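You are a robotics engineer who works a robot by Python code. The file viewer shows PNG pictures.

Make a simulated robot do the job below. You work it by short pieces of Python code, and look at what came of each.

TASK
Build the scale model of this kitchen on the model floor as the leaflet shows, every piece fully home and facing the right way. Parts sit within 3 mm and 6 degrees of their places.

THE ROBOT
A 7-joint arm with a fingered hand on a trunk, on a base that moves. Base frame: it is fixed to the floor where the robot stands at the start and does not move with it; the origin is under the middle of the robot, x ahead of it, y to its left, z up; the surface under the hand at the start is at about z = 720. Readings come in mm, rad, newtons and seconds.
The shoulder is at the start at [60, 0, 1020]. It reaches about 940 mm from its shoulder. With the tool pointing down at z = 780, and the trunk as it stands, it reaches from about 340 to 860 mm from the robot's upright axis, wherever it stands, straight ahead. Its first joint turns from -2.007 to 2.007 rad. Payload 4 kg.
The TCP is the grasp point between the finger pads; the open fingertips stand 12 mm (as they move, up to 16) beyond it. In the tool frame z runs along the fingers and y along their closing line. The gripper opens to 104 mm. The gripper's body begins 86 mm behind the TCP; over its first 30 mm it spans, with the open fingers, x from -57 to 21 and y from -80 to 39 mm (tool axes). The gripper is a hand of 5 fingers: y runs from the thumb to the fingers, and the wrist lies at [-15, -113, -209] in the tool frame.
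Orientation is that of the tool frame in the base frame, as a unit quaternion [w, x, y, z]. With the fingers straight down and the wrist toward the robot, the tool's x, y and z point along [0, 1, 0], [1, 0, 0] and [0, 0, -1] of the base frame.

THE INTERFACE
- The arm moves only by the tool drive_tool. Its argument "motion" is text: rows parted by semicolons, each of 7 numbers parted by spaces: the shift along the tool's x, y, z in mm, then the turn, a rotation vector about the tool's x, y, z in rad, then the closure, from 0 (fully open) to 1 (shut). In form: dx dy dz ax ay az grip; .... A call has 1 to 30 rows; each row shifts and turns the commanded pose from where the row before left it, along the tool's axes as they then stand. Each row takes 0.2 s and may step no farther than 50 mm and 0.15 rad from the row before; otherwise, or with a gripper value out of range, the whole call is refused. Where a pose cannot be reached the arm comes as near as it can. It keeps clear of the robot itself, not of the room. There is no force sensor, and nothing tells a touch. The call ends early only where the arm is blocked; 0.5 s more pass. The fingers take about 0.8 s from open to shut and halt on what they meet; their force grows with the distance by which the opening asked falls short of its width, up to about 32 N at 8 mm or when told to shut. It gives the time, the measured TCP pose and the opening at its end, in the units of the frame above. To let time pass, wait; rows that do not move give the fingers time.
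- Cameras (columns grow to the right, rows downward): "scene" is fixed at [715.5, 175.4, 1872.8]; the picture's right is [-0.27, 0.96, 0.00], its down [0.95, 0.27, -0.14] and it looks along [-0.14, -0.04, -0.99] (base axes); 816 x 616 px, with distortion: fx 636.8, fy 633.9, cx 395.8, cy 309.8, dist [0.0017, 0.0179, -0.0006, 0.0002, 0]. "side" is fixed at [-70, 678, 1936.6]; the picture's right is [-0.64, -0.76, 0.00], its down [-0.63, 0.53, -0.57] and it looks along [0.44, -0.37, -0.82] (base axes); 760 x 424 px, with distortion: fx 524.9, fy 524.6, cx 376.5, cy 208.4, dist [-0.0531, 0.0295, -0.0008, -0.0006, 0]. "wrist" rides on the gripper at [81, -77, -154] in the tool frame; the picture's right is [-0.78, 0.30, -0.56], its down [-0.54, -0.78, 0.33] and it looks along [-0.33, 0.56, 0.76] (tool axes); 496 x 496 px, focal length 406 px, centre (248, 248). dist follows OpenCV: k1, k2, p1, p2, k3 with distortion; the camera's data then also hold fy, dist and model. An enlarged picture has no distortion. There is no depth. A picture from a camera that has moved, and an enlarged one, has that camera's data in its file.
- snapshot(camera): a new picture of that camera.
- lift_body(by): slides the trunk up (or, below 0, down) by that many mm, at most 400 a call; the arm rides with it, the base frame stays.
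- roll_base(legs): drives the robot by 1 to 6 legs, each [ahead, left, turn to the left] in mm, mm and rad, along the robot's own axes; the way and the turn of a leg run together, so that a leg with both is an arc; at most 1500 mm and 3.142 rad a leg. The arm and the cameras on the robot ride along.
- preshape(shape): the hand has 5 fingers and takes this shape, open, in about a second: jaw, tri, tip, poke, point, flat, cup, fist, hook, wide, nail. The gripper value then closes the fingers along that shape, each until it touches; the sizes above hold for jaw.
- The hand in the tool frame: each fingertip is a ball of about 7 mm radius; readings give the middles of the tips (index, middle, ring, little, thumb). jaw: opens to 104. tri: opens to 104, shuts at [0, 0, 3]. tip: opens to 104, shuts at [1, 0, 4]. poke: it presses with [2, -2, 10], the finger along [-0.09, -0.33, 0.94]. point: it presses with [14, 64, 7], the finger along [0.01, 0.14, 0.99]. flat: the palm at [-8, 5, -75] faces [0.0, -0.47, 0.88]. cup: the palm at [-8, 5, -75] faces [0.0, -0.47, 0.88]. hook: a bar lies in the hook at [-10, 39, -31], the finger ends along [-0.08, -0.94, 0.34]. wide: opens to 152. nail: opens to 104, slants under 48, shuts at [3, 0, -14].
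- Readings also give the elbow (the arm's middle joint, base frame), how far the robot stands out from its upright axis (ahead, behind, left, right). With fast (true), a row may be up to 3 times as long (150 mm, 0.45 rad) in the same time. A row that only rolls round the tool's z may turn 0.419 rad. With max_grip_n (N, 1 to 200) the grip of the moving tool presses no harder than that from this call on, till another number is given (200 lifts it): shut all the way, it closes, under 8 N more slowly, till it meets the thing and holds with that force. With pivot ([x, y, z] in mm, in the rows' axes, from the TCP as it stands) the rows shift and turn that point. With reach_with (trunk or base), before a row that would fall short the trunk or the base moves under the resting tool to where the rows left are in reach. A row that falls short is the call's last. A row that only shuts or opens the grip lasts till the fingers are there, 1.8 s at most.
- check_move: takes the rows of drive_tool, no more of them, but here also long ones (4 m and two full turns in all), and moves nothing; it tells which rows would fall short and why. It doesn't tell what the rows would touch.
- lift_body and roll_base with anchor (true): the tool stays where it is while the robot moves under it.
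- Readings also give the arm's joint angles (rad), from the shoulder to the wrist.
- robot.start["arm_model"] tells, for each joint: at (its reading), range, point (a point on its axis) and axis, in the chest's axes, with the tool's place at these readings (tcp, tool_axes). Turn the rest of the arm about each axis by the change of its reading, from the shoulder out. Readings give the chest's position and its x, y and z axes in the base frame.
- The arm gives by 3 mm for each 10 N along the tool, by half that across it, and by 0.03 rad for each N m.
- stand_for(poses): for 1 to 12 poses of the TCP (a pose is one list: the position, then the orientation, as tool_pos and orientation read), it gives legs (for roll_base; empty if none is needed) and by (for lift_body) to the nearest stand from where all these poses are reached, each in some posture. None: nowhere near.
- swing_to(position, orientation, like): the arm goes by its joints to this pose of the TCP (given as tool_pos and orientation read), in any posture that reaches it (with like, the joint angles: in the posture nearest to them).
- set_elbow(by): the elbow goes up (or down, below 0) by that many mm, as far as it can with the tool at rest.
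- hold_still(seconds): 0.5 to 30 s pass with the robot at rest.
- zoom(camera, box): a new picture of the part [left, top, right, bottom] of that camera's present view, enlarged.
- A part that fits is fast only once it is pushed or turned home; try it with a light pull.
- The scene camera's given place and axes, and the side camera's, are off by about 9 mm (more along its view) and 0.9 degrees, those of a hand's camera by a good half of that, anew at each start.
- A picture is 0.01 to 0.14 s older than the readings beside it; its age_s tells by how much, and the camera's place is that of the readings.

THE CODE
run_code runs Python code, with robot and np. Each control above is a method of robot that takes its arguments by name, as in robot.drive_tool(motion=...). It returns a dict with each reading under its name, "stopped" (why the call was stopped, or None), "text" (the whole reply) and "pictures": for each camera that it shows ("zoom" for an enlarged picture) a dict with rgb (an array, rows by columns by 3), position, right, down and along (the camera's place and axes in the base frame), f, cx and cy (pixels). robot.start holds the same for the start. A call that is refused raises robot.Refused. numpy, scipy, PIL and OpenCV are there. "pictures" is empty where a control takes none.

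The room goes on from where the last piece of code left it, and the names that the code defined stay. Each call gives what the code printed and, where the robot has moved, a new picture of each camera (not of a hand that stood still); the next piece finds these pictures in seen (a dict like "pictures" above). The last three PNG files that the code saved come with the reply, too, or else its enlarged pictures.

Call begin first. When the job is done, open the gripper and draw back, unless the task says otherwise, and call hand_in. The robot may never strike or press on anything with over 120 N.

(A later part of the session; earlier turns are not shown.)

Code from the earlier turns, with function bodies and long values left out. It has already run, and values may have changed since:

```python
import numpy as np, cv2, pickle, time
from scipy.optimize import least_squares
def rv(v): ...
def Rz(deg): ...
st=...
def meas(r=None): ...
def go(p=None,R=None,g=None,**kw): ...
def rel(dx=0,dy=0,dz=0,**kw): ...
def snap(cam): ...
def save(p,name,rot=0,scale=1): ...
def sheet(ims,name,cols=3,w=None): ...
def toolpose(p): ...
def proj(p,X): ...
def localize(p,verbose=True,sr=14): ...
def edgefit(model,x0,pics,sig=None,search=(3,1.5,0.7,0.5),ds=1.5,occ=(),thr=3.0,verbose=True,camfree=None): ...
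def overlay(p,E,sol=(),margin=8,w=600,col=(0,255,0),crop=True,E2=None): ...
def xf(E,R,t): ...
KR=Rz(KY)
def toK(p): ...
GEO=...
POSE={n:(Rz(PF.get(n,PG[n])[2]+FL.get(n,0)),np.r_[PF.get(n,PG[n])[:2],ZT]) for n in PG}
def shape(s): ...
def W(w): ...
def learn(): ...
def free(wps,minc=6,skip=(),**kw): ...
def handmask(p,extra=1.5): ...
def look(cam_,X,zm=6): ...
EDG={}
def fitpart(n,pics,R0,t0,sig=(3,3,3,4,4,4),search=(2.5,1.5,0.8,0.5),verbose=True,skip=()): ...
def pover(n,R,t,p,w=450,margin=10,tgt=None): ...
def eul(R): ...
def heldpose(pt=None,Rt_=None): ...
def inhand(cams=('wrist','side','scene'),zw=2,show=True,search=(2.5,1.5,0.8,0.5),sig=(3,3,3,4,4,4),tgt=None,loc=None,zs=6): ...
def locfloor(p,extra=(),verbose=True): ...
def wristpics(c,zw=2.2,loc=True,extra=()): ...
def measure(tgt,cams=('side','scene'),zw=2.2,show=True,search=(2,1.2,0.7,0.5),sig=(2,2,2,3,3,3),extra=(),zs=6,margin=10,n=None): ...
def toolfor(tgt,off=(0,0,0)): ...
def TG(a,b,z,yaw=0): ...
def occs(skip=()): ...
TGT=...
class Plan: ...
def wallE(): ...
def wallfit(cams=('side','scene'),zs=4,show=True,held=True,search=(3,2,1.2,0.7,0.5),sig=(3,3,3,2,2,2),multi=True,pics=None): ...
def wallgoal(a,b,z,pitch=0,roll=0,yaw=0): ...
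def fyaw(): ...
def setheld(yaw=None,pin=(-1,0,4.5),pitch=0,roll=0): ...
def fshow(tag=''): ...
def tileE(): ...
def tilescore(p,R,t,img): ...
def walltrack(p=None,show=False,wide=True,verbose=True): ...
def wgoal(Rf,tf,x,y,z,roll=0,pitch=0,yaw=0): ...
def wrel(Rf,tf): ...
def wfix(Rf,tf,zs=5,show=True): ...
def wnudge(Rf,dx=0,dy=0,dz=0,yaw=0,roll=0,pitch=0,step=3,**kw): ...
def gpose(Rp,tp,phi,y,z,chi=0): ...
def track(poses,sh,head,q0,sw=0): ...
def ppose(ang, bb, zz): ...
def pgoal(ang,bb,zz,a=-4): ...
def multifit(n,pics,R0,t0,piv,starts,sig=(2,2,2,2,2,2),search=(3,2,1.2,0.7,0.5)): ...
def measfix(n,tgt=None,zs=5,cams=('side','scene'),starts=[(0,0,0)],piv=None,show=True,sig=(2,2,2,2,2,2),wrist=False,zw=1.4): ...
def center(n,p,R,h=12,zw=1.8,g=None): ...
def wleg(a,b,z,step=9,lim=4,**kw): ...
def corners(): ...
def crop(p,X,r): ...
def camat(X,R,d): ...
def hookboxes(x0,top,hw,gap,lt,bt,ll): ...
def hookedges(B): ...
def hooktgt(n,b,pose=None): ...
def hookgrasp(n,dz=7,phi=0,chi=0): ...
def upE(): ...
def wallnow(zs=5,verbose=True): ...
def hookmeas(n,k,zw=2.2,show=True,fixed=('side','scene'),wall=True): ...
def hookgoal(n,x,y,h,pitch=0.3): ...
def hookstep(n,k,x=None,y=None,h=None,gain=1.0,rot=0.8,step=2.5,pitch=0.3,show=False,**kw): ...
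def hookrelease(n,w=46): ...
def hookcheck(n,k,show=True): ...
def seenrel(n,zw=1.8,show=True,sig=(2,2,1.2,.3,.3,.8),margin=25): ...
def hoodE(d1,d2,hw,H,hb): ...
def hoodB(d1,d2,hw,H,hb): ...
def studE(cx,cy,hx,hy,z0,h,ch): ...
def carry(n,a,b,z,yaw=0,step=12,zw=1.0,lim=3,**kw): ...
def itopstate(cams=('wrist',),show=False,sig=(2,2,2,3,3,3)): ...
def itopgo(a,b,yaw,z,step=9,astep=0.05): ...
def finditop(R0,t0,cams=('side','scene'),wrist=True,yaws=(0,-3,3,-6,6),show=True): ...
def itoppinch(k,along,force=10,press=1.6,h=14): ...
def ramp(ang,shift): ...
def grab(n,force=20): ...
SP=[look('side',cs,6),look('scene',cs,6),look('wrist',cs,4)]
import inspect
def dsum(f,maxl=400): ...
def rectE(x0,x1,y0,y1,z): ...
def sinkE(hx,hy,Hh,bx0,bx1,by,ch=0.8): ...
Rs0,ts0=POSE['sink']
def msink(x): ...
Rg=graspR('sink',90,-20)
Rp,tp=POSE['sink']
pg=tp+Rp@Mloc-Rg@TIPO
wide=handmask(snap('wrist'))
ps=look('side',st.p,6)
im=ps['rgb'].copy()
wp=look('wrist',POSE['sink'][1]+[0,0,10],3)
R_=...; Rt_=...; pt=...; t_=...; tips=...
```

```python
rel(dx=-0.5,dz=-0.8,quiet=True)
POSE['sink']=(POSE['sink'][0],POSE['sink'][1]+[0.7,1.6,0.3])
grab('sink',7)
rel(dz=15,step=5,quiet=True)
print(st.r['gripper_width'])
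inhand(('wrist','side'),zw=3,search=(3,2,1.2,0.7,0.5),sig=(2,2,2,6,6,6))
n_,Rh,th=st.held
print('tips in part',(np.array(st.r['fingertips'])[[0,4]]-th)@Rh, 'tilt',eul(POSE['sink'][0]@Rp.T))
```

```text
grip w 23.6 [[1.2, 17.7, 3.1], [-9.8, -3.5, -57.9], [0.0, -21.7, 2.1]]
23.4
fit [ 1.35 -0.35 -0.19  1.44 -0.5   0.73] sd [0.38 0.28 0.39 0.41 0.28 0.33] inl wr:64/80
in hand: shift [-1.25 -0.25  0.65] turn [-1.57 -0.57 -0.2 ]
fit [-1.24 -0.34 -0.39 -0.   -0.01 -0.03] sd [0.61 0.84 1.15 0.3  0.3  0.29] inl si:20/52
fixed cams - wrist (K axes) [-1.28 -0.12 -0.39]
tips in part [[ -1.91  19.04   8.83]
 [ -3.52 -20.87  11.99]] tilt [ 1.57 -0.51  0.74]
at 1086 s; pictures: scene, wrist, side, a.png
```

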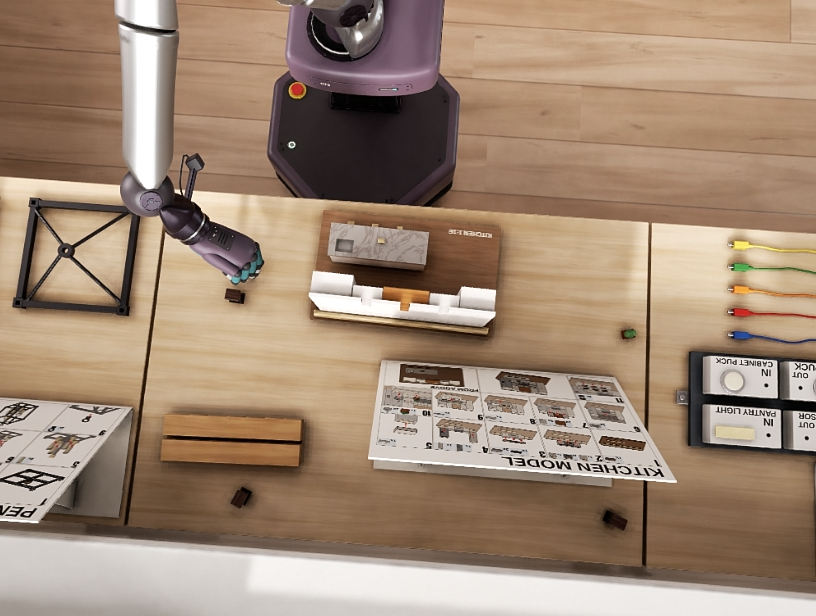

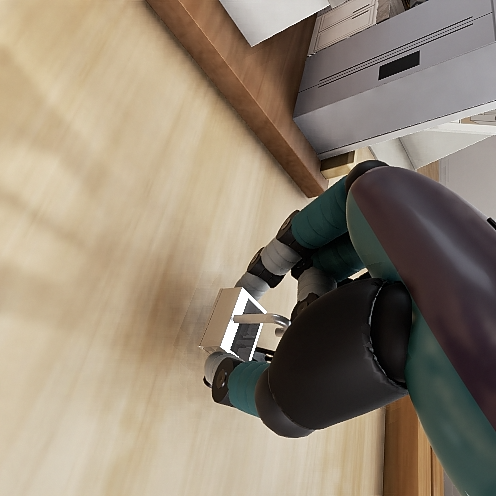

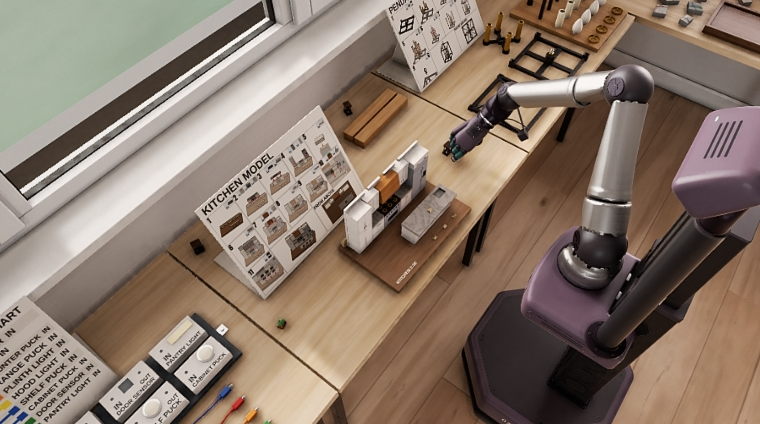

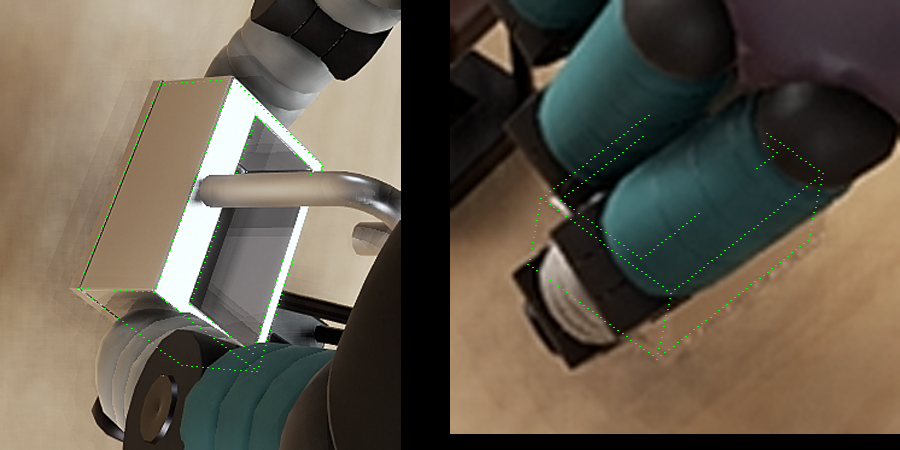

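```python
print(toK(POSE['sink'][1]))
carry('sink',-40,-300,35,yaw=-6,step=12,zw=2.5,lim=4)
carry('sink',-88,-260,80,yaw=0,step=12,zw=2.5,lim=4)
carry('sink',-86.6,-170,78,yaw=0,step=12,zw=2.5,lim=4)
carry('sink',-86.6,-115.7,74,yaw=0,step=10,zw=2.5,lim=4)
print(st.r['gripper_width'])
measure(TGT['sink'],zw=2.5)
```

```text
[ -27.91 -301.1    -3.09]
clear [(20.6, 'table/held'), (23.0, 'stool1/held'), (97.8, 'floor/hand'), (108.2, 'fridge/hand')]
fit [ 1.95  1.16 -1.77  0.44 -0.77  0.3 ] sd [0.43 0.33 0.47 0.48 0.33 0.38] inl wr:59/80
in hand: shift [-1.42  1.11  2.35] turn [-0.46 -0.8  -0.14]
clear [(40.8, 'stool1/held'), (55.6, 'table/held'), (84.6, 'ofc/hand'), (84.7, 'fridge/hand')]
fit [-3.9  -2.19  3.21 -1.39  5.32  1.81] sd [0.49 0.4  0.56 0.45 0.37 0.47] inl wr:67/80
in hand: shift [ 3.6  -1.7  -4.55] turn [-0.17  5.4  -2.07]
Traceback (most recent call last):
  File "code221", line 3, in <module>
    carry('sink',-88,-260,80,yaw=0,step=12,zw=2.5,lim=4)
    ~~~~~^^^^^^^^^^^^^^^^^^^^^^^^^^^^^^^^^^^^^^^^^^^^^^^
  File "code190", line 4, in carry
    if abs(eul(st.held[1]@old[1].T)).max()>lim or edgefit.inl[0]<0.6: raise Stop('moved in hand')
                                                                      ^^^^^^^^^^^^^^^^^^^^^^^^^^^
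Stop: moved in hand
at 1089 s; pictures: scene, wrist, side, 1899_zoom.png, 1901_zoom.png
```

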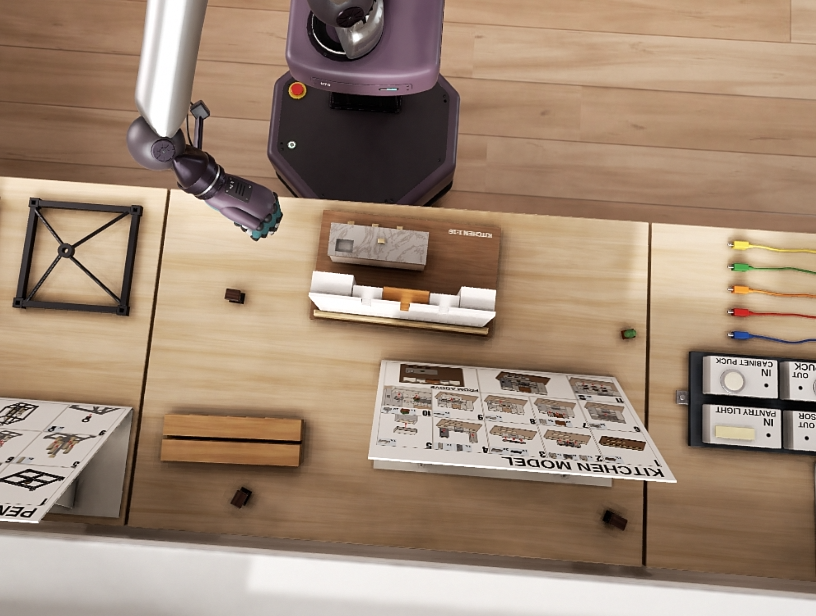

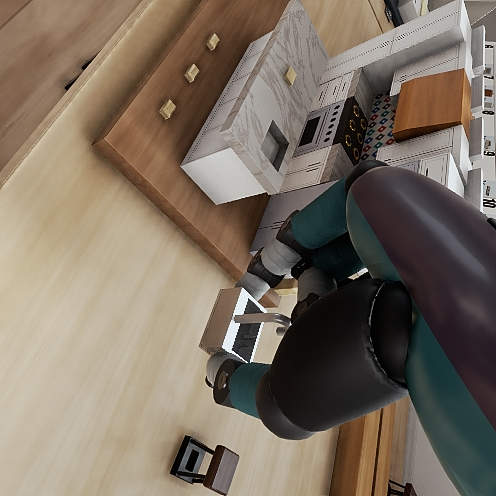

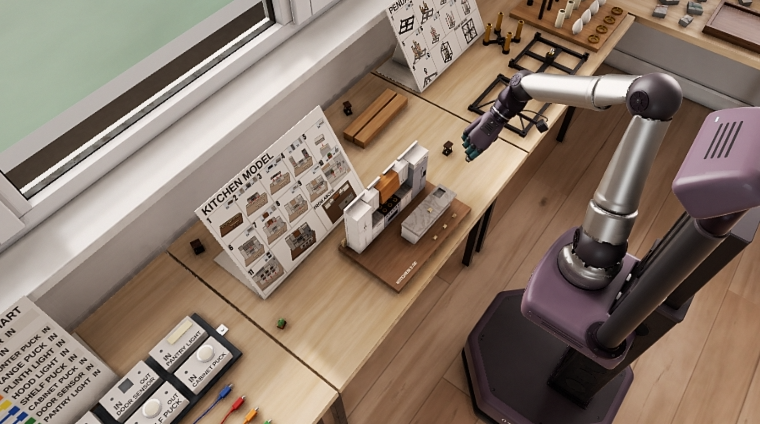

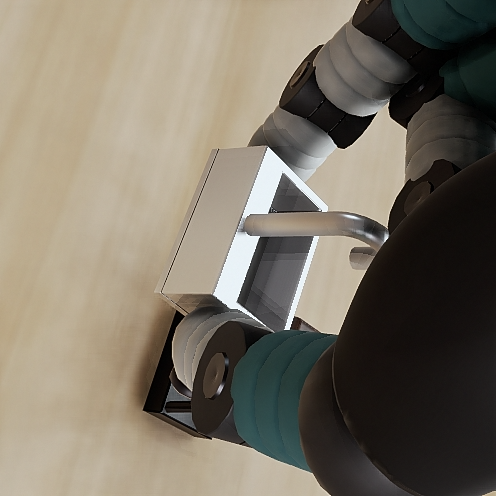

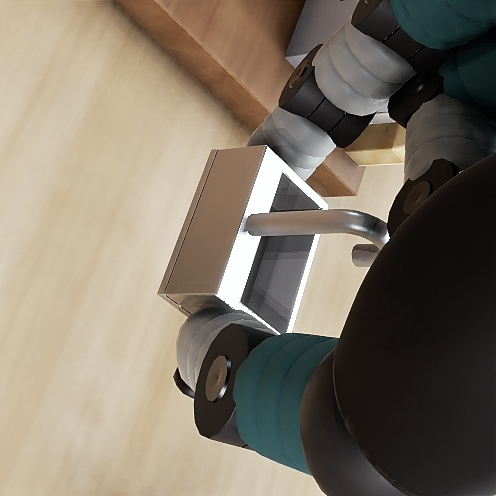

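```python
def sinkE2(hx,hy,Hh,bx0,bx1,by,c,ins):
    E=rectE(-hx,hx,-hy,hy,Hh)+rectE(bx0,bx1,-by,by,Hh)+rectE(-hx,hx,-hy,hy,c)+rectE(-hx+ins,hx-ins,-hy+ins,hy-ins,0)
    for sx in(-1,1):
        for sy in (-1,1): E.append(np.array([(sx*hx,sy*hy,c),(sx*hx,sy*hy,Hh)],float))
    return np.array(E)
R0_,t0_=heldpose()
w6=look('wrist',t0_+[0,0,10],5)
im=cv2.resize(w6['rgb'],None,fx=2,fy=2,interpolation=cv2.INTER_CUBIC)
save(im,'a.png')
print(st.r['fingertips'],st.r['gripper_width'])
```

```text
[[-0.4, 18.3, 4.5], [-9.1, -2.7, -59.1], [-24.9, -4.0, -65.8], [-37.4, -6.2, -70.7], [-0.6, -21.6, 3.4]] 24.1
at 1089 s; pictures: a.png
```

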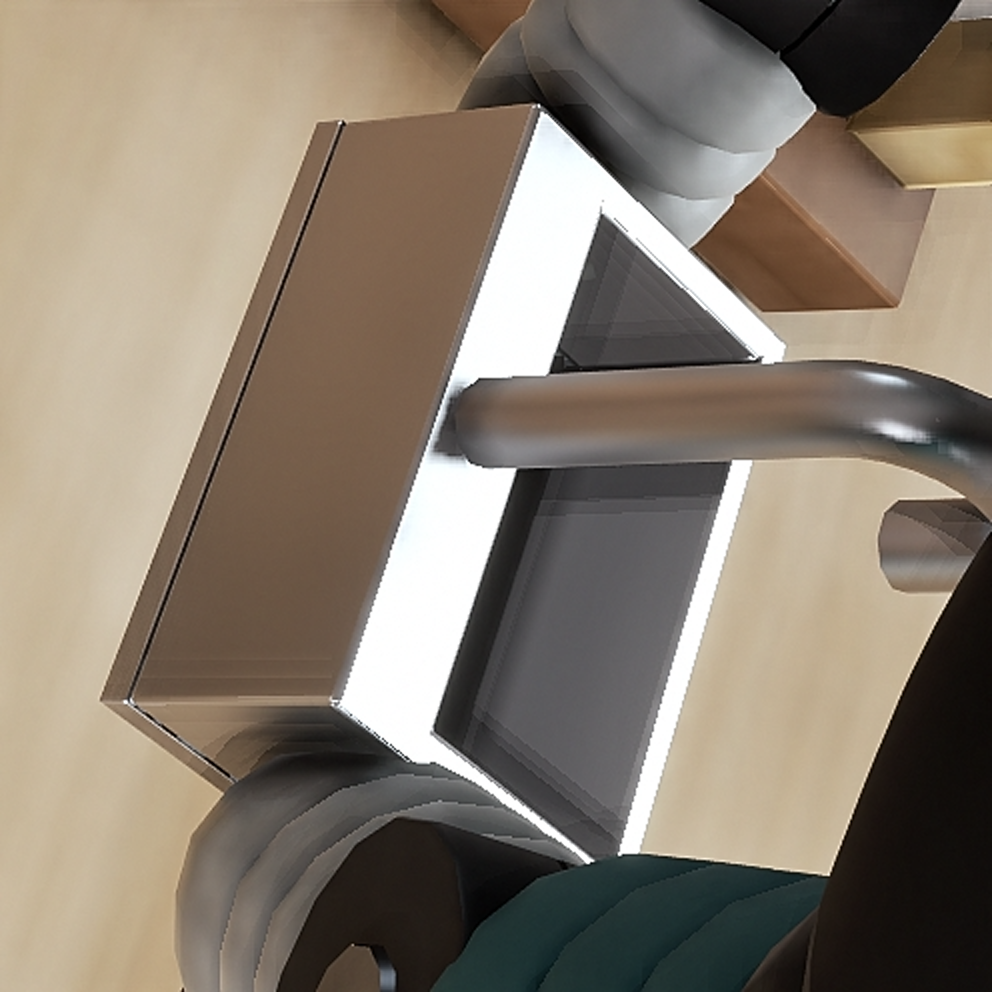

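```python
def sinkE3(hx,hy,Hh,bx0,bx1,by):
    E=rectE(-hx,hx,-hy,hy,Hh)+rectE(bx0,bx1,-by,by,Hh)+rectE(-hx,hx,-hy,hy,0)
    for sx in(-1,1):
        for sy in (-1,1): E.append(np.array([(sx*hx,sy*hy,0),(sx*hx,sy*hy,Hh)],float))
    return np.array(E)
# hand-picked corners in w6 (2x)
U_=np.array([(338,705),(539,104),(786,346),(102,701),(316,121),(602,211),(433,735),(759,359)])/2
def ptsS(d):
    hx,hy,Hh,bx0,bx1,by=d
    return np.array([(-hx,-hy,Hh),(-hx,hy,Hh),(hx,hy,Hh),(-hx,-hy,0),(-hx,hy,0),(bx0,by,Hh),(bx0,-by,Hh),(bx1,by,Hh)])
d0=np.array([10.9,14.65,13.5,-4.55,9.2,13.1])
pt,Rt_=toolpose(w6)
R0_,t0_=heldpose(pt,Rt_)
def f(x):
    R=rv(np.radians(x[3:6]))@R0_; t=t0_+x[:3]
    return np.r_[((proj(w6,ptsS(x[6:])@R.T+t)-U_)/1.0).ravel(),(x[6:]-d0)/[.2,.2,.4,.4,.4,.4],x[:3]/10,x[3:6]/10]
o=least_squares(f,np.r_[np.zeros(6),d0]); x=o.x
print(x, np.abs(o.fun[:16]).max())
R1_=rv(np.radians(x[3:6]))@R0_; t1_=t0_+x[:3]
def m(y):
    R=rv(np.radians(y[3:6]))@R1_; t=t1_+y[:3]
    return xf(sinkE3(*y[6:]),R,t),[(R,t,[-y[6],y[6],-y[7],y[7],0,y[8]]),(R,t,[-10,6,-2.5,2.5,13,35])]
y=edgefit(m,np.r_[np.zeros(6),x[6:]],[w6],sig=[3,3,3,3,3,3,.2,.1,.4,.4,.4,.4],search=(0.5,0.3))
R2_=rv(np.radians(y[3:6]))@R1_; t2_=t1_+y[:3]
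print('tips in part',(np.array(st.r['fingertips'])[[0,4]]@Rt_.T+pt-t2_)@R2_, eul(R2_@KR.T)@KR)
save(overlay(w6,*m(y),w=900),'a.png')
# fixed cams with the plain box
def msink(x):
    R=Rz(x[2])@Rs0; t=ts0+[x[0],x[1],0]
    return xf(sinkE3(*x[3:9]),R,t),[(R,t,[-x[3],x[3],-x[4],x[4],0,x[5]])]
for P__ in (SP[:2],SP[1:2],SP[3:4]):
    edgefit(msink,[0,0.4,0.6,*y[6:]],P__,sig=[2,2,3,1,1,.1,2,2,2],search=(1.2,0.6,0.4))
```

```text
[ 0.41 -0.8   1.19 -0.89 -3.51 -1.35 10.94 14.68 13.35 -4.67  9.21 12.94] 0.9320712147847701
fit [-0.21 -0.21  0.13  0.1   0.1  -0.31 10.83 14.69 13.51 -4.88  9.34 12.89] sd [0.84 0.7  1.04 0.54 0.48 0.48 0.12 0.09 0.18 0.12 0.16 0.15] inl wr:72/73
tips in part [[  0.85  20.44   6.67]
 [ -0.07 -19.44   7.81]] [-2.01  2.37  0.13]
fit [-0.03  0.57  0.66 10.88 14.64 13.65 -4.44  8.84 12.66] sd [0.05 0.06 0.21 0.05 0.06 0.09 0.1  0.09 0.11] inl si:69/174 sc:131/175
fit [-0.16  0.24  0.74 10.96 14.36 13.49 -4.36  8.92 12.95] sd [0.05 0.05 0.23 0.05 0.06 0.1  0.1  0.09 0.09] inl sc:136/174
fit [ 0.88  0.3   0.62 10.9  14.68 13.45 -4.61  9.01 13.18] sd [0.04 0.04 0.14 0.03 0.04 0.09 0.06 0.07 0.04] inl wr:149/176
at 1089 s; pictures: a.png
```

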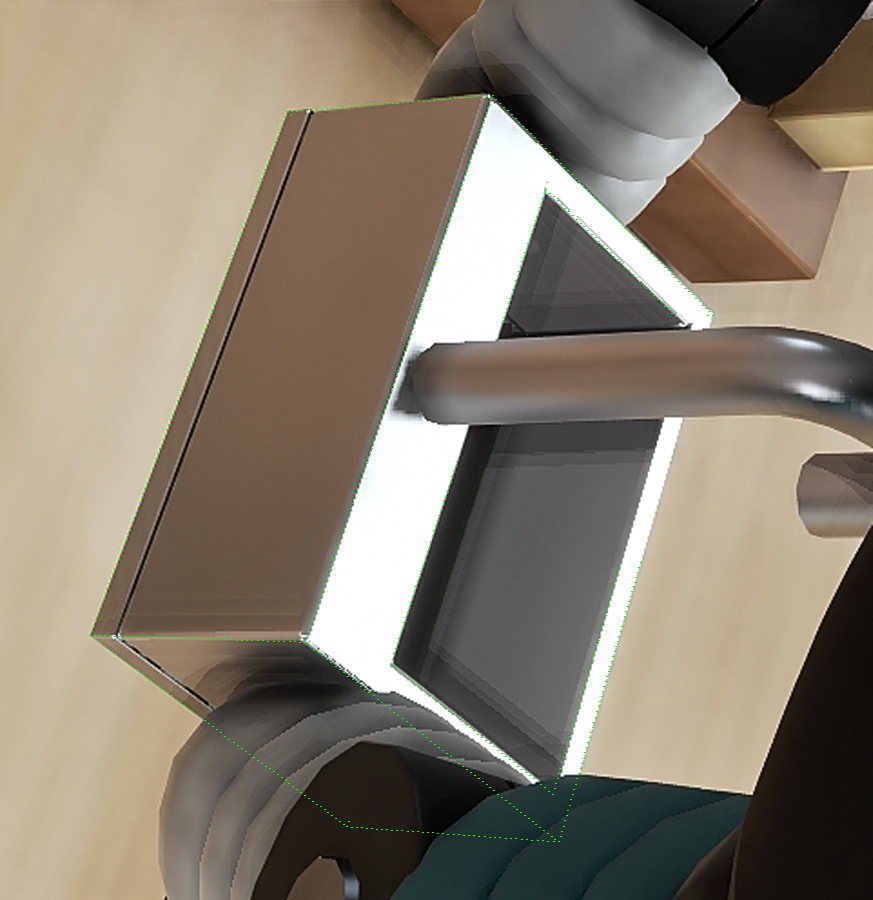

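```python
EDG['sink']=sinkE3(10.87,14.7,13.5,-4.8,9.3,12.9)
GEO['sink']=[[-10.87,10.87,-14.7,14.7,0,13.5],[-9.8,6,-2.2,2.2,13.5,35]]
vd=(t2_-w6['position']); vd/=np.linalg.norm(vd)
t3=t2_+vd*2
st.held=('sink',Rt_.T@R2_,Rt_.T@(t3-pt)); HS0=st.held
def hop(a,b,z,yaw=0,step=10,minc=3):
    p_,R_=toolfor(TG(a,b,z,yaw)); free([(p_,R_,1.0)],minc=minc,step=step,astep=0.04,quiet=True)
hop(-88,-170,78)
wh=look('wrist',TGT['sink'][1]+[0,0,8],4)
save(cv2.resize(wh['rgb'],None,fx=2,fy=2,interpolation=cv2.INTER_CUBIC),'a.png')
ph=[look(k,TGT['sink'][1]+[0,0,8],6) for k in ('side','scene')]
sheet([cv2.resize(crop(p,TGT['sink'][1]+[0,0,8],30)[0] if isinstance(crop(p,TGT['sink'][1],30),tuple) else p['rgb'],(600,600)) for p in ph],'b.png',cols=2)
print(EDG['itop'].round(1).tolist())
```

```text
clear [(18.7, 'itop/hand'), (28.3, 'island/hand'), (36.1, 'fridge/hand'), (36.2, 'ofc/hand')]
[[[-29.0, -85.5, 0.0], [-29.0, -85.5, 8.6]], [[-29.0, 85.5, 0.0], [-29.0, 85.5, 8.6]], [[29.0, -85.5, 0.0], [29.0, -85.5, 8.6]], [[29.0, 85.5, 0.0], [29.0, 85.5, 8.6]], [[-29.0, -85.5, 0.0], [-29.0, 85.5, 0.0]], [[-29.0, -85.5, 8.6], [-29.0, 85.5, 8.6]], [[29.0, -85.5, 0.0], [29.0, 85.5, 0.0]], [[29.0, -85.5, 8.6], [29.0, 85.5, 8.6]], [[-29.0, -85.5, 0.0], [29.0, -85.5, 0.0]], [[-29.0, -85.5, 8.6], [29.0, -85.5, 8.6]], [[-29.0, 85.5, 0.0], [29.0, 85.5, 0.0]], [[-29.0, 85.5, 8.6], [29.0, 85.5, 8.6]], [[-1.2, -73.2, 8.6], [-1.2, -42.6, 8.6]], [[21.4, -73.2, 8.6], [21.4, -42.6, 8.6]], [[-1.2, -73.2, 8.6], [21.4, -73.2, 8.6]], [[-1.2, -42.6, 8.6], [21.4, -42.6, 8.6]]]
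at 1092 s; pictures: scene, wrist, side, a.png, b.png
```

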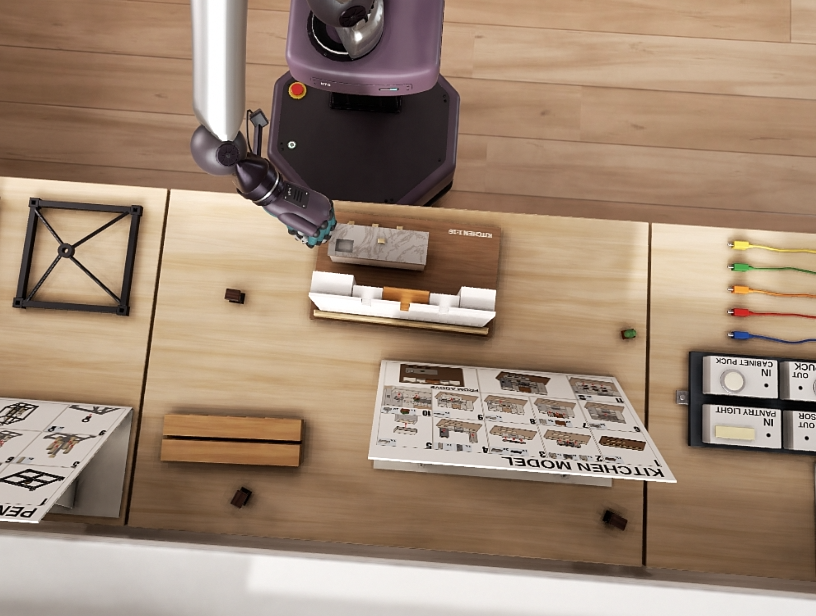

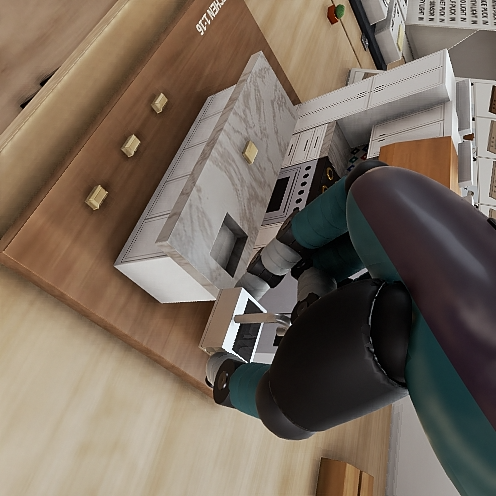

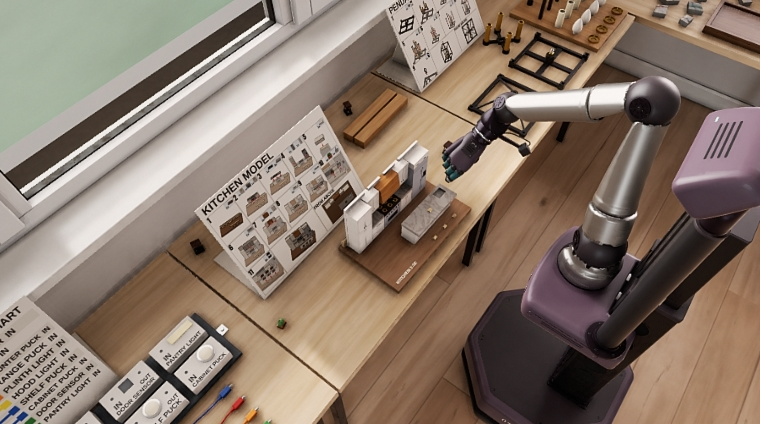

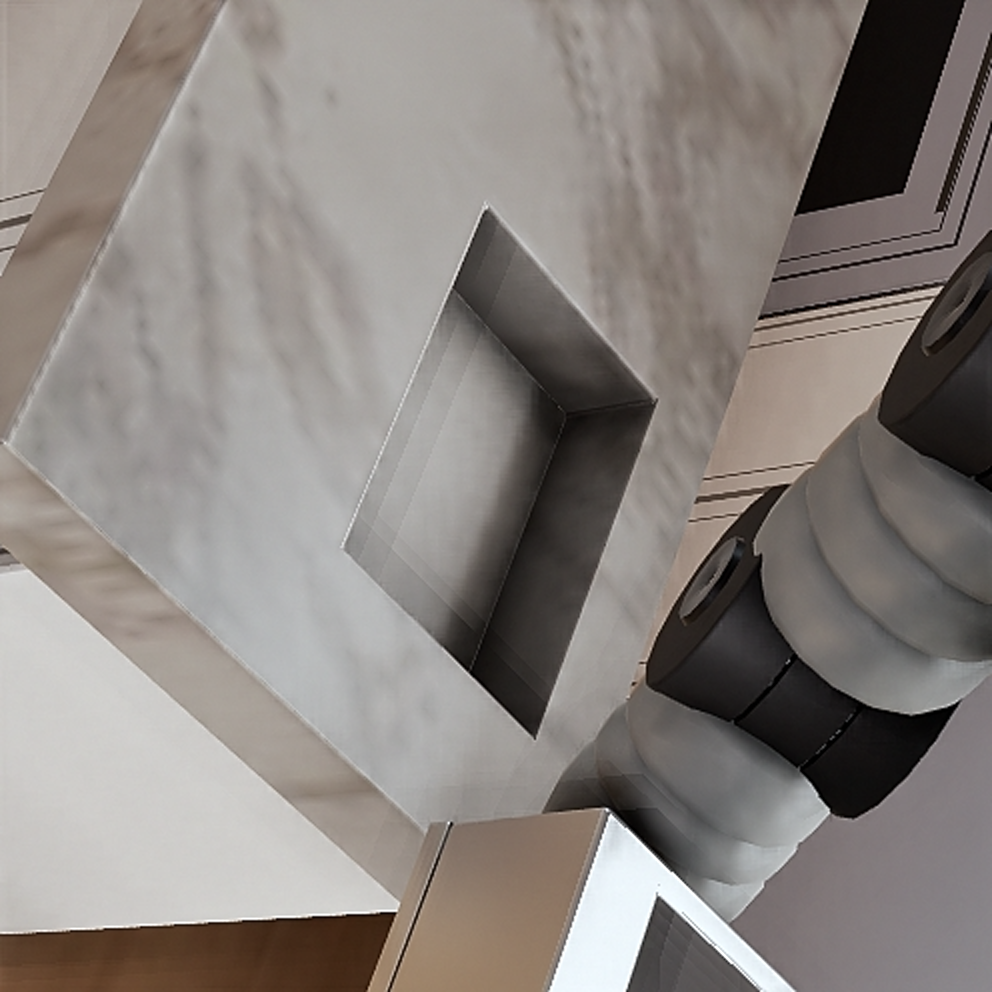

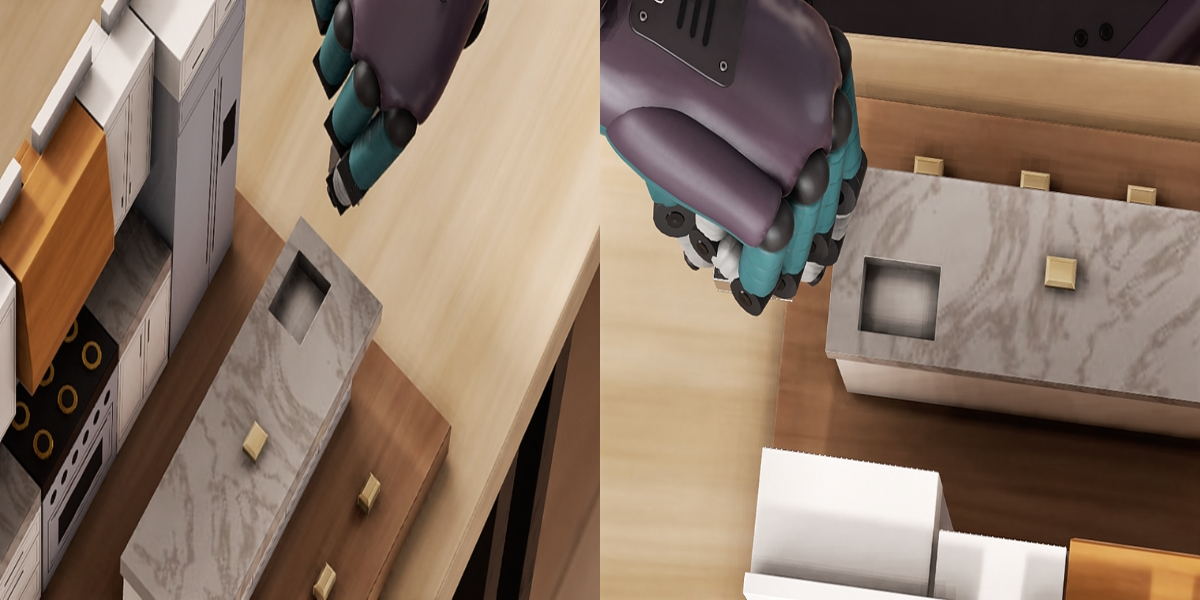

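```python
Ri,ti=POSE['itop']
def holeE(x0,x1,y0,y1,z=8.6):
    E=rectE(x0,x1,y0,y1,z)
    return np.array(E)
def mh(x):
    t=ti+Ri@[0,0,x[4]]
    return xf(holeE(*x[:4]),Ri,t),[]
for P__ in (ph,ph[:1],ph[1:]):
    xh=edgefit(mh,[-1.2,21.4,-73.2,-42.6,0],P__,sig=[1,1,1,1,.3],search=(1,0.6,0.4))
    print(' size',xh[1]-xh[0],xh[3]-xh[2],'centre',(xh[1]+xh[0])/2,(xh[3]+xh[2])/2)
wide=handmask(snap('wrist')); locfloor(wide); print(toolpose(wide)[0]-st.p, meas()[0]-st.p)
dsum(wristpics)
U_=np.array([(485,205),(656,401),(536,739),(343,549)])/2
ws,wz=wristpics(TGT['sink'][1]+[0,0,8],4)
xh=edgefit(mh,[-1.2,21.4,-73.2,-42.6,0],[wz],sig=[1,1,1,1,.01],search=(1.5,1,0.6,0.4))
print(' size',xh[1]-xh[0],xh[3]-xh[2],'centre',(xh[1]+xh[0])/2,(xh[3]+xh[2])/2)
def ms(x):
    return xf(np.array(studE(x[0],x[1],x[2],x[3],8.6,x[4],x[5])),Ri,ti),[(Ri,ti,[x[0]-x[2]+x[5],x[0]+x[2]-x[5],x[1]-x[3]+x[5],x[1]+x[3]-x[5],8.6,8.6+x[4]]),(Ri,ti,[x[0]-x[2],x[0]+x[2],x[1]-x[3],x[1]+x[3],8.6,8.6+x[4]-x[5]])]
xst=edgefit(ms,[-3.7,5.2,4.5,6.2,4,1.3],ph,sig=[1,1,1,1,1,.5],search=(1,0.6,0.4))
sheet([overlay(wz,*mh(xh),w=500)]+[overlay(p,*ms(xst),w=500) for p in ph],'a.png',cols=3)
```

```text
fit [ -1.28  21.41 -73.52 -42.8   -0.1 ] sd [0.06 0.06 0.08 0.07 0.11] inl si:69/70 sc:70/70
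 size 22.693286208558884 30.72589847156746 centre 10.066089249631931 -58.15962278547849
fit [ -1.29  21.38 -73.4  -42.66   0.01] sd [0.15 0.15 0.24 0.23 0.29] inl si:70/70
 size 22.673042408526452 30.73760926801672 centre 10.046230132851258 -58.02810214588223
fit [ -1.27  21.43 -73.53 -42.8    0.01] sd [0.1  0.1  0.09 0.08 0.3 ] inl sc:70/70
 size 22.699159763834714 30.723369110452047 centre 10.083425265151146 -58.164780375663085
locfloor [-0.88 -0.65 -0.17  0.22  0.7   0.  ] inl 0.48 of 988 sd [0.11 0.1  0.17]
[0.21 0.71 0.65] [-0.9   1.85  0.94]

 handmask snap wrist call1 call1 ->wide 
 look wrist ('c', 'zw') call3 ->near 
 loc to_bool if_false locfloor ('wide', 'extra') call2 wide Rt [] near Rt store_subscr 
 ('wide', 'near') tuple2 return_value
locfloor [-0.88 -0.66 -0.18  0.29  0.72  0.03] inl 0.48 of 989 sd [0.11 0.1  0.17]
fit [ -1.53  21.41 -73.35 -42.65  -0.  ] sd [0.05 0.05 0.05 0.06 0.01] inl wr:69/69
 size 22.938847410835873 30.69501290235622 centre 9.944173697088468 -58.00125958080318
fit [-4.    4.88  4.49  5.98  3.99  1.3 ] sd [0.06 0.06 0.06 0.06 0.18 0.09] inl si:38/66 sc:65/73
at 1092 s; pictures: a.png
```

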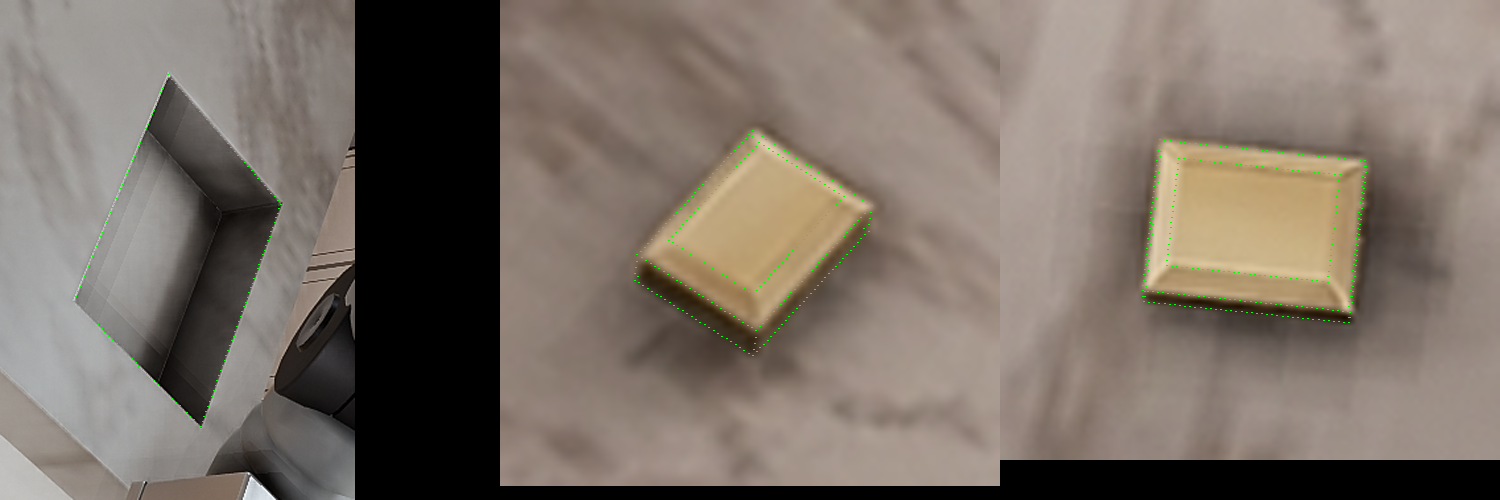

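```python
TH=(Ri.copy(), ti+Ri@[10.03,-58.08,8.6]); TGT['sink']=(Ri.copy(), ti+Ri@[10.03,-58.08,0])
EDG['itop'][-4:]=holeE(-1.37,21.42,-73.45,-42.73)
st.p=st.p+np.array([0.1,0.8,0.7])
p_,R_=toolfor(TH,(0,0,16)); free([(p_,R_,1.0)],minc=3,step=10,astep=0.04,quiet=True)
p_,R_=toolfor(TH,(0,0,6)); go(p_,R_,step=4,quiet=True)
def sinkrel(fix=False,show=True,zw=4):
    R0,t0=heldpose()
    wide,wz=wristpics(t0+[0,0,5],zw)
    pt,Rt_=toolpose(wz); R0,t0=heldpose(pt,Rt_)
    vd=t0+[0,0,7]-wz['position']; vd/=np.linalg.norm(vd)
    e1=np.cross(vd,[0,0,1]); e1/=np.linalg.norm(e1); B_=np.array([e1,np.cross(vd,e1),vd]).T
    c=np.array([0,0,8.])
    def pose(x):
        R=rv(np.radians(x[3:6]))@R0
        return R, t0+R0@c-R@c+B_@x[:3]
    def m(x):
        R,t=pose(x); return xf(EDG['sink'],R,t),[(R,t,b) for b in GEO['sink']]
    x=edgefit(m,np.zeros(6),[wz],sig=[2,2,0.05,3,3,3],search=(1.5,1,0.6,0.35),occ=occs(('sink',)))
    R,t=pose(x); POSE['sink']=(R,t); st.held=('sink',Rt_.T@R,Rt_.T@(t-pt))
    measure.e=(t-TH[1])@KR; measure.a=eul(R@TH[0].T)@KR; measure.tool=(pt,Rt_)
    print('sink off',measure.e,'deg',measure.a,'tool-cmd',(pt-st.p)@KR,'view',vd@KR,'w',st.r['gripper_width'])
    ims=[overlay(wz,xf(EDG['sink'],R,t),[(R,t,b) for b in GEO['sink']],margin=8,w=800,E2=xf(holeE(-1.37,21.42,-73.45,-42.73),Ri,ti))]
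    sinkrel.wz=wz
    if fix:
        sinkrel.ph=[look(k,t+[0,0,7],6) for k in ('side','scene')]
        sheet([pover('sink',R,t,p,w=600,margin=8) for p in sinkrel.ph],'b.png',cols=2)
    if show: save(ims[0],'a.png')
sinkrel(True)
```

```text
clear [(16.0, 'itop/held'), (18.5, 'itop/hand'), (25.4, 'island/held'), (27.9, 'island/hand')]
locfloor [-0.67 -0.14  0.07 -1.42  0.21  0.39] inl 0.54 of 892 sd [0.09 0.05 0.12]
fit [-0.12  0.01 -0.    0.32  0.48  0.68] sd [0.05 0.04 0.05 0.34 0.35 0.27] inl wr:67/76
sink off [-0.16  0.6   5.76] deg [0.43 0.34 0.64] tool-cmd [-0.05  0.44 -0.24] view [ 0.69  0.37 -0.62] w 24.1
at 1095 s; pictures: scene, wrist, side, b.png, a.png
```

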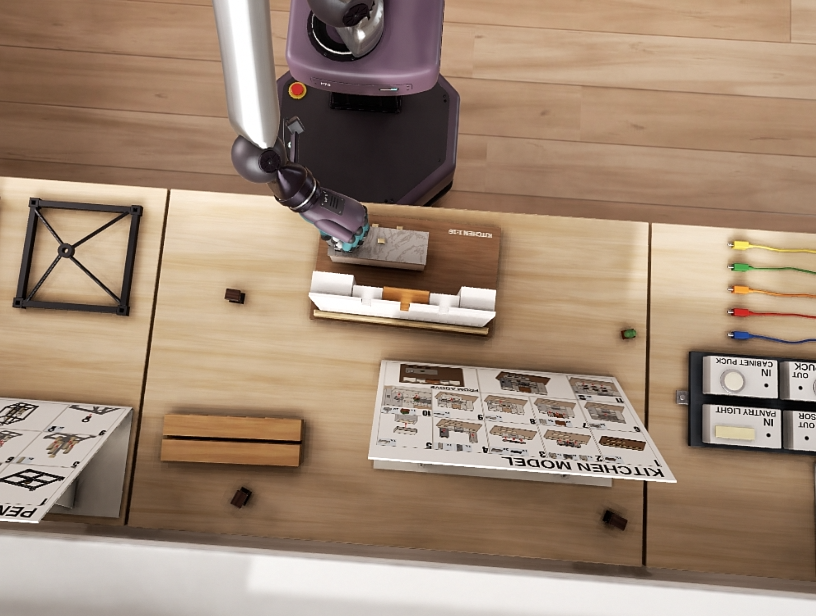

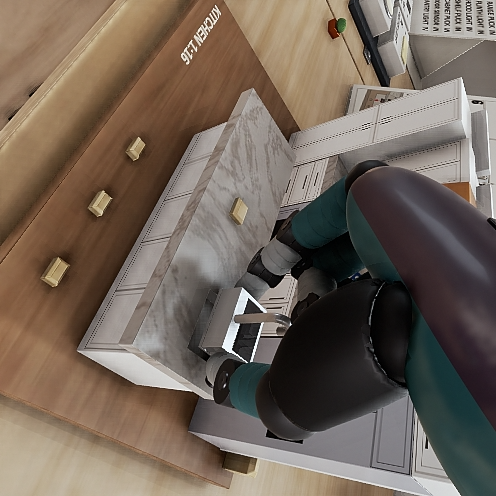

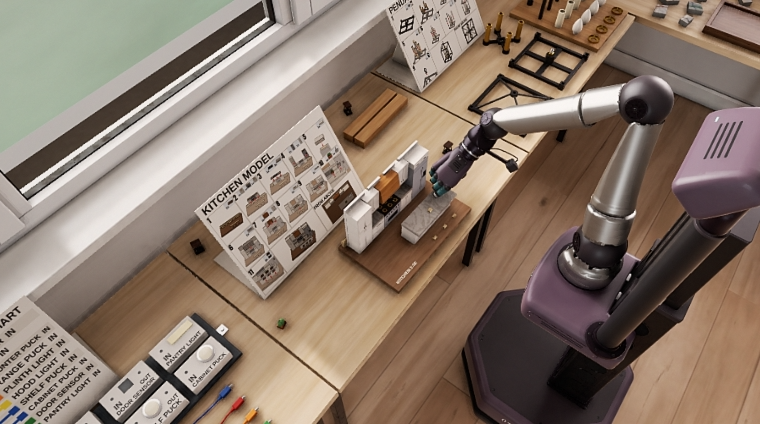

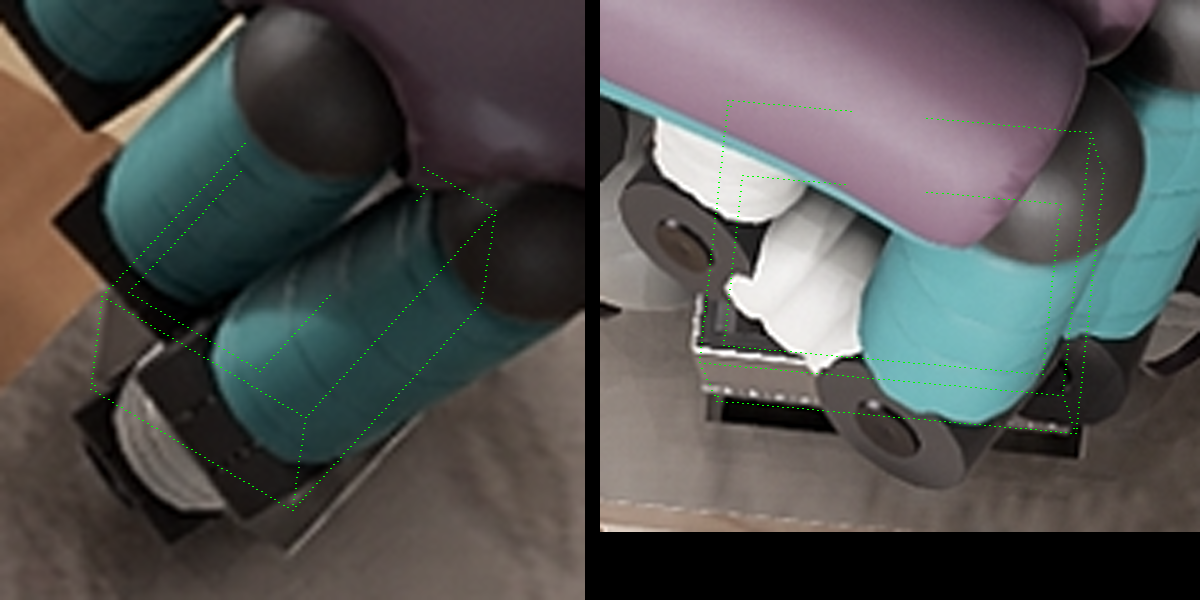

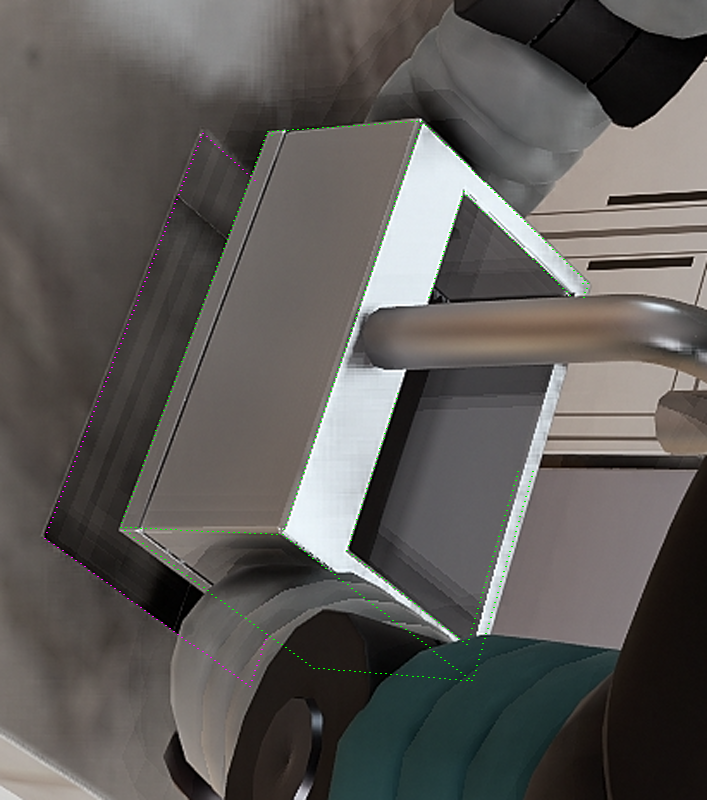

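```python
n_,Rh,th=st.held; pt,Rt_=measure.tool
vd=KR@np.array([0.69,0.37,-0.62])
st.held=(n_,Rh,th-Rt_.T@vd*0.4)
def nud(e,a,h,gain=0.8):
    R0,t0=heldpose(st.p,st.R)
    dR=rv(np.radians(KR@(-np.array(a)*gain)))
    R=dR@st.R
    t=t0+KR@[-gain*e[0],-gain*e[1],h-e[2]]
    go(t-R@st.held[2],R,step=2,astep=0.01,quiet=True)
nud([-0.45,0.45,6.0],measure.a,2.0)
sinkrel(True)
```

```text
locfloor [ 1.64 -1.18  0.33 -0.28 -0.39 -1.5 ] inl 0.57 of 817 sd [0.09 0.06 0.12]
fit [ 0.06 -0.01 -0.01  0.19 -0.09  0.12] sd [0.05 0.04 0.05 0.4  0.35 0.32] inl wr:74/75
sink off [-0.38  0.43  3.52] deg [ 0.13 -0.2   0.29] tool-cmd [-0.44  0.82  1.25] view [ 0.69  0.37 -0.62] w 24.1
at 1095 s; pictures: scene, wrist, side, b.png, a.png
```

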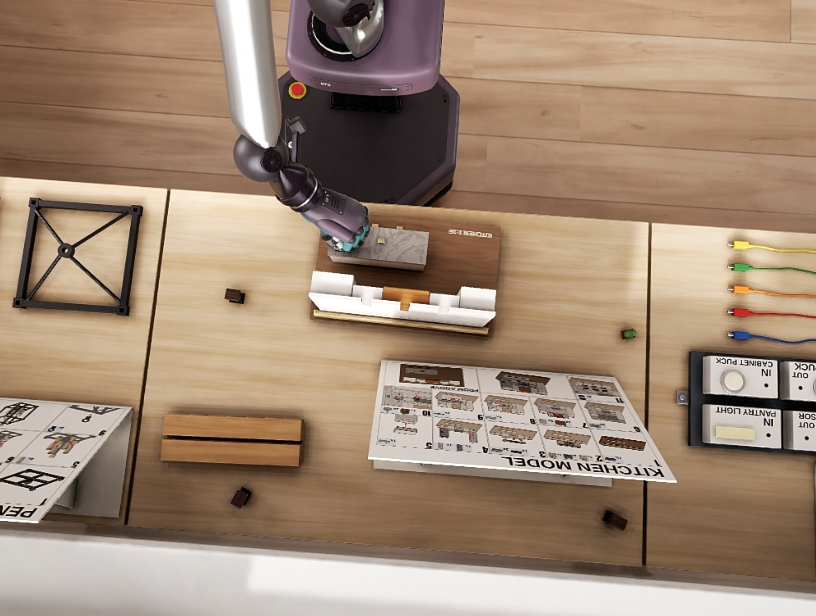

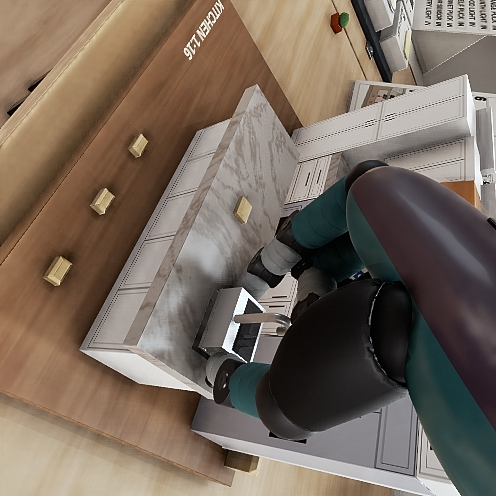

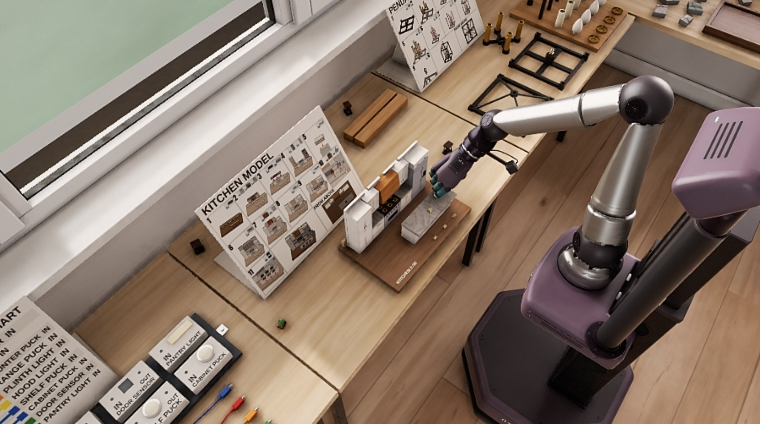

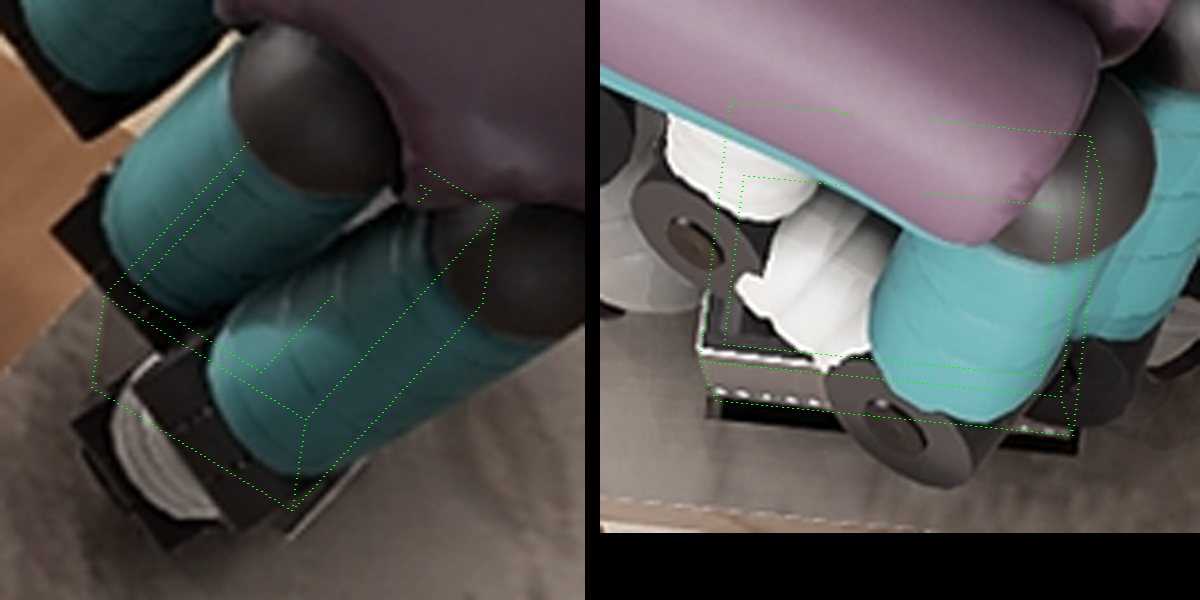

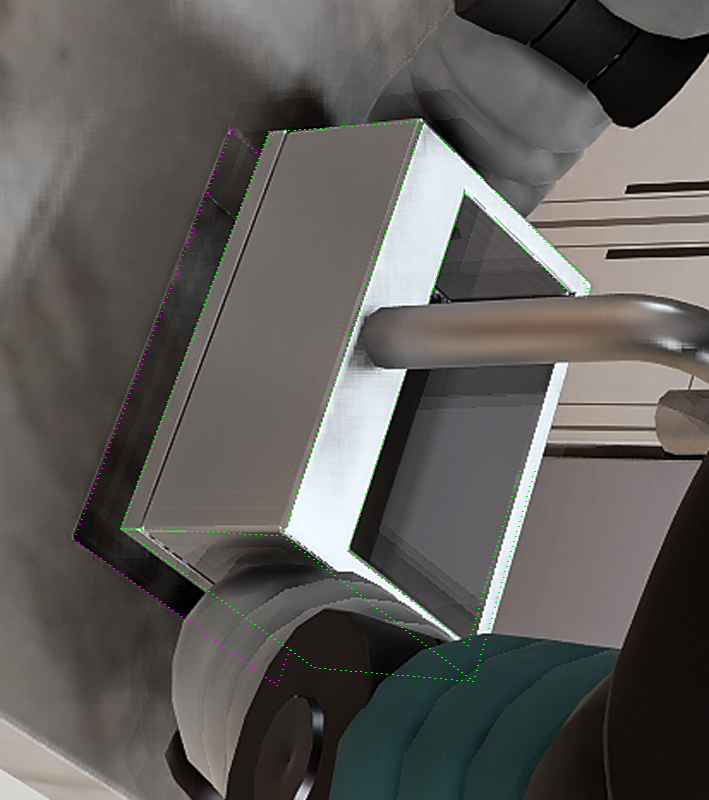

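```python
nud(measure.e,measure.a*0.5,0.8,gain=1.0)
sinkrel(True)
```

```text
locfloor [ 0.58 -0.06  0.55  1.3  -0.59 -0.21] inl 0.56 of 774 sd [0.09 0.06 0.14]
fit [-0.1   0.43 -0.    0.73  0.34 -1.39] sd [0.05 0.04 0.05 0.32 0.35 0.25] inl wr:78/79
sink off [-0.36  0.91  0.52] deg [ 0.97 -0.05 -1.06] tool-cmd [-0.51  1.62  1.31] view [ 0.7   0.37 -0.62] w 24.2
at 1096 s; pictures: scene, wrist, side, b.png, a.png
```

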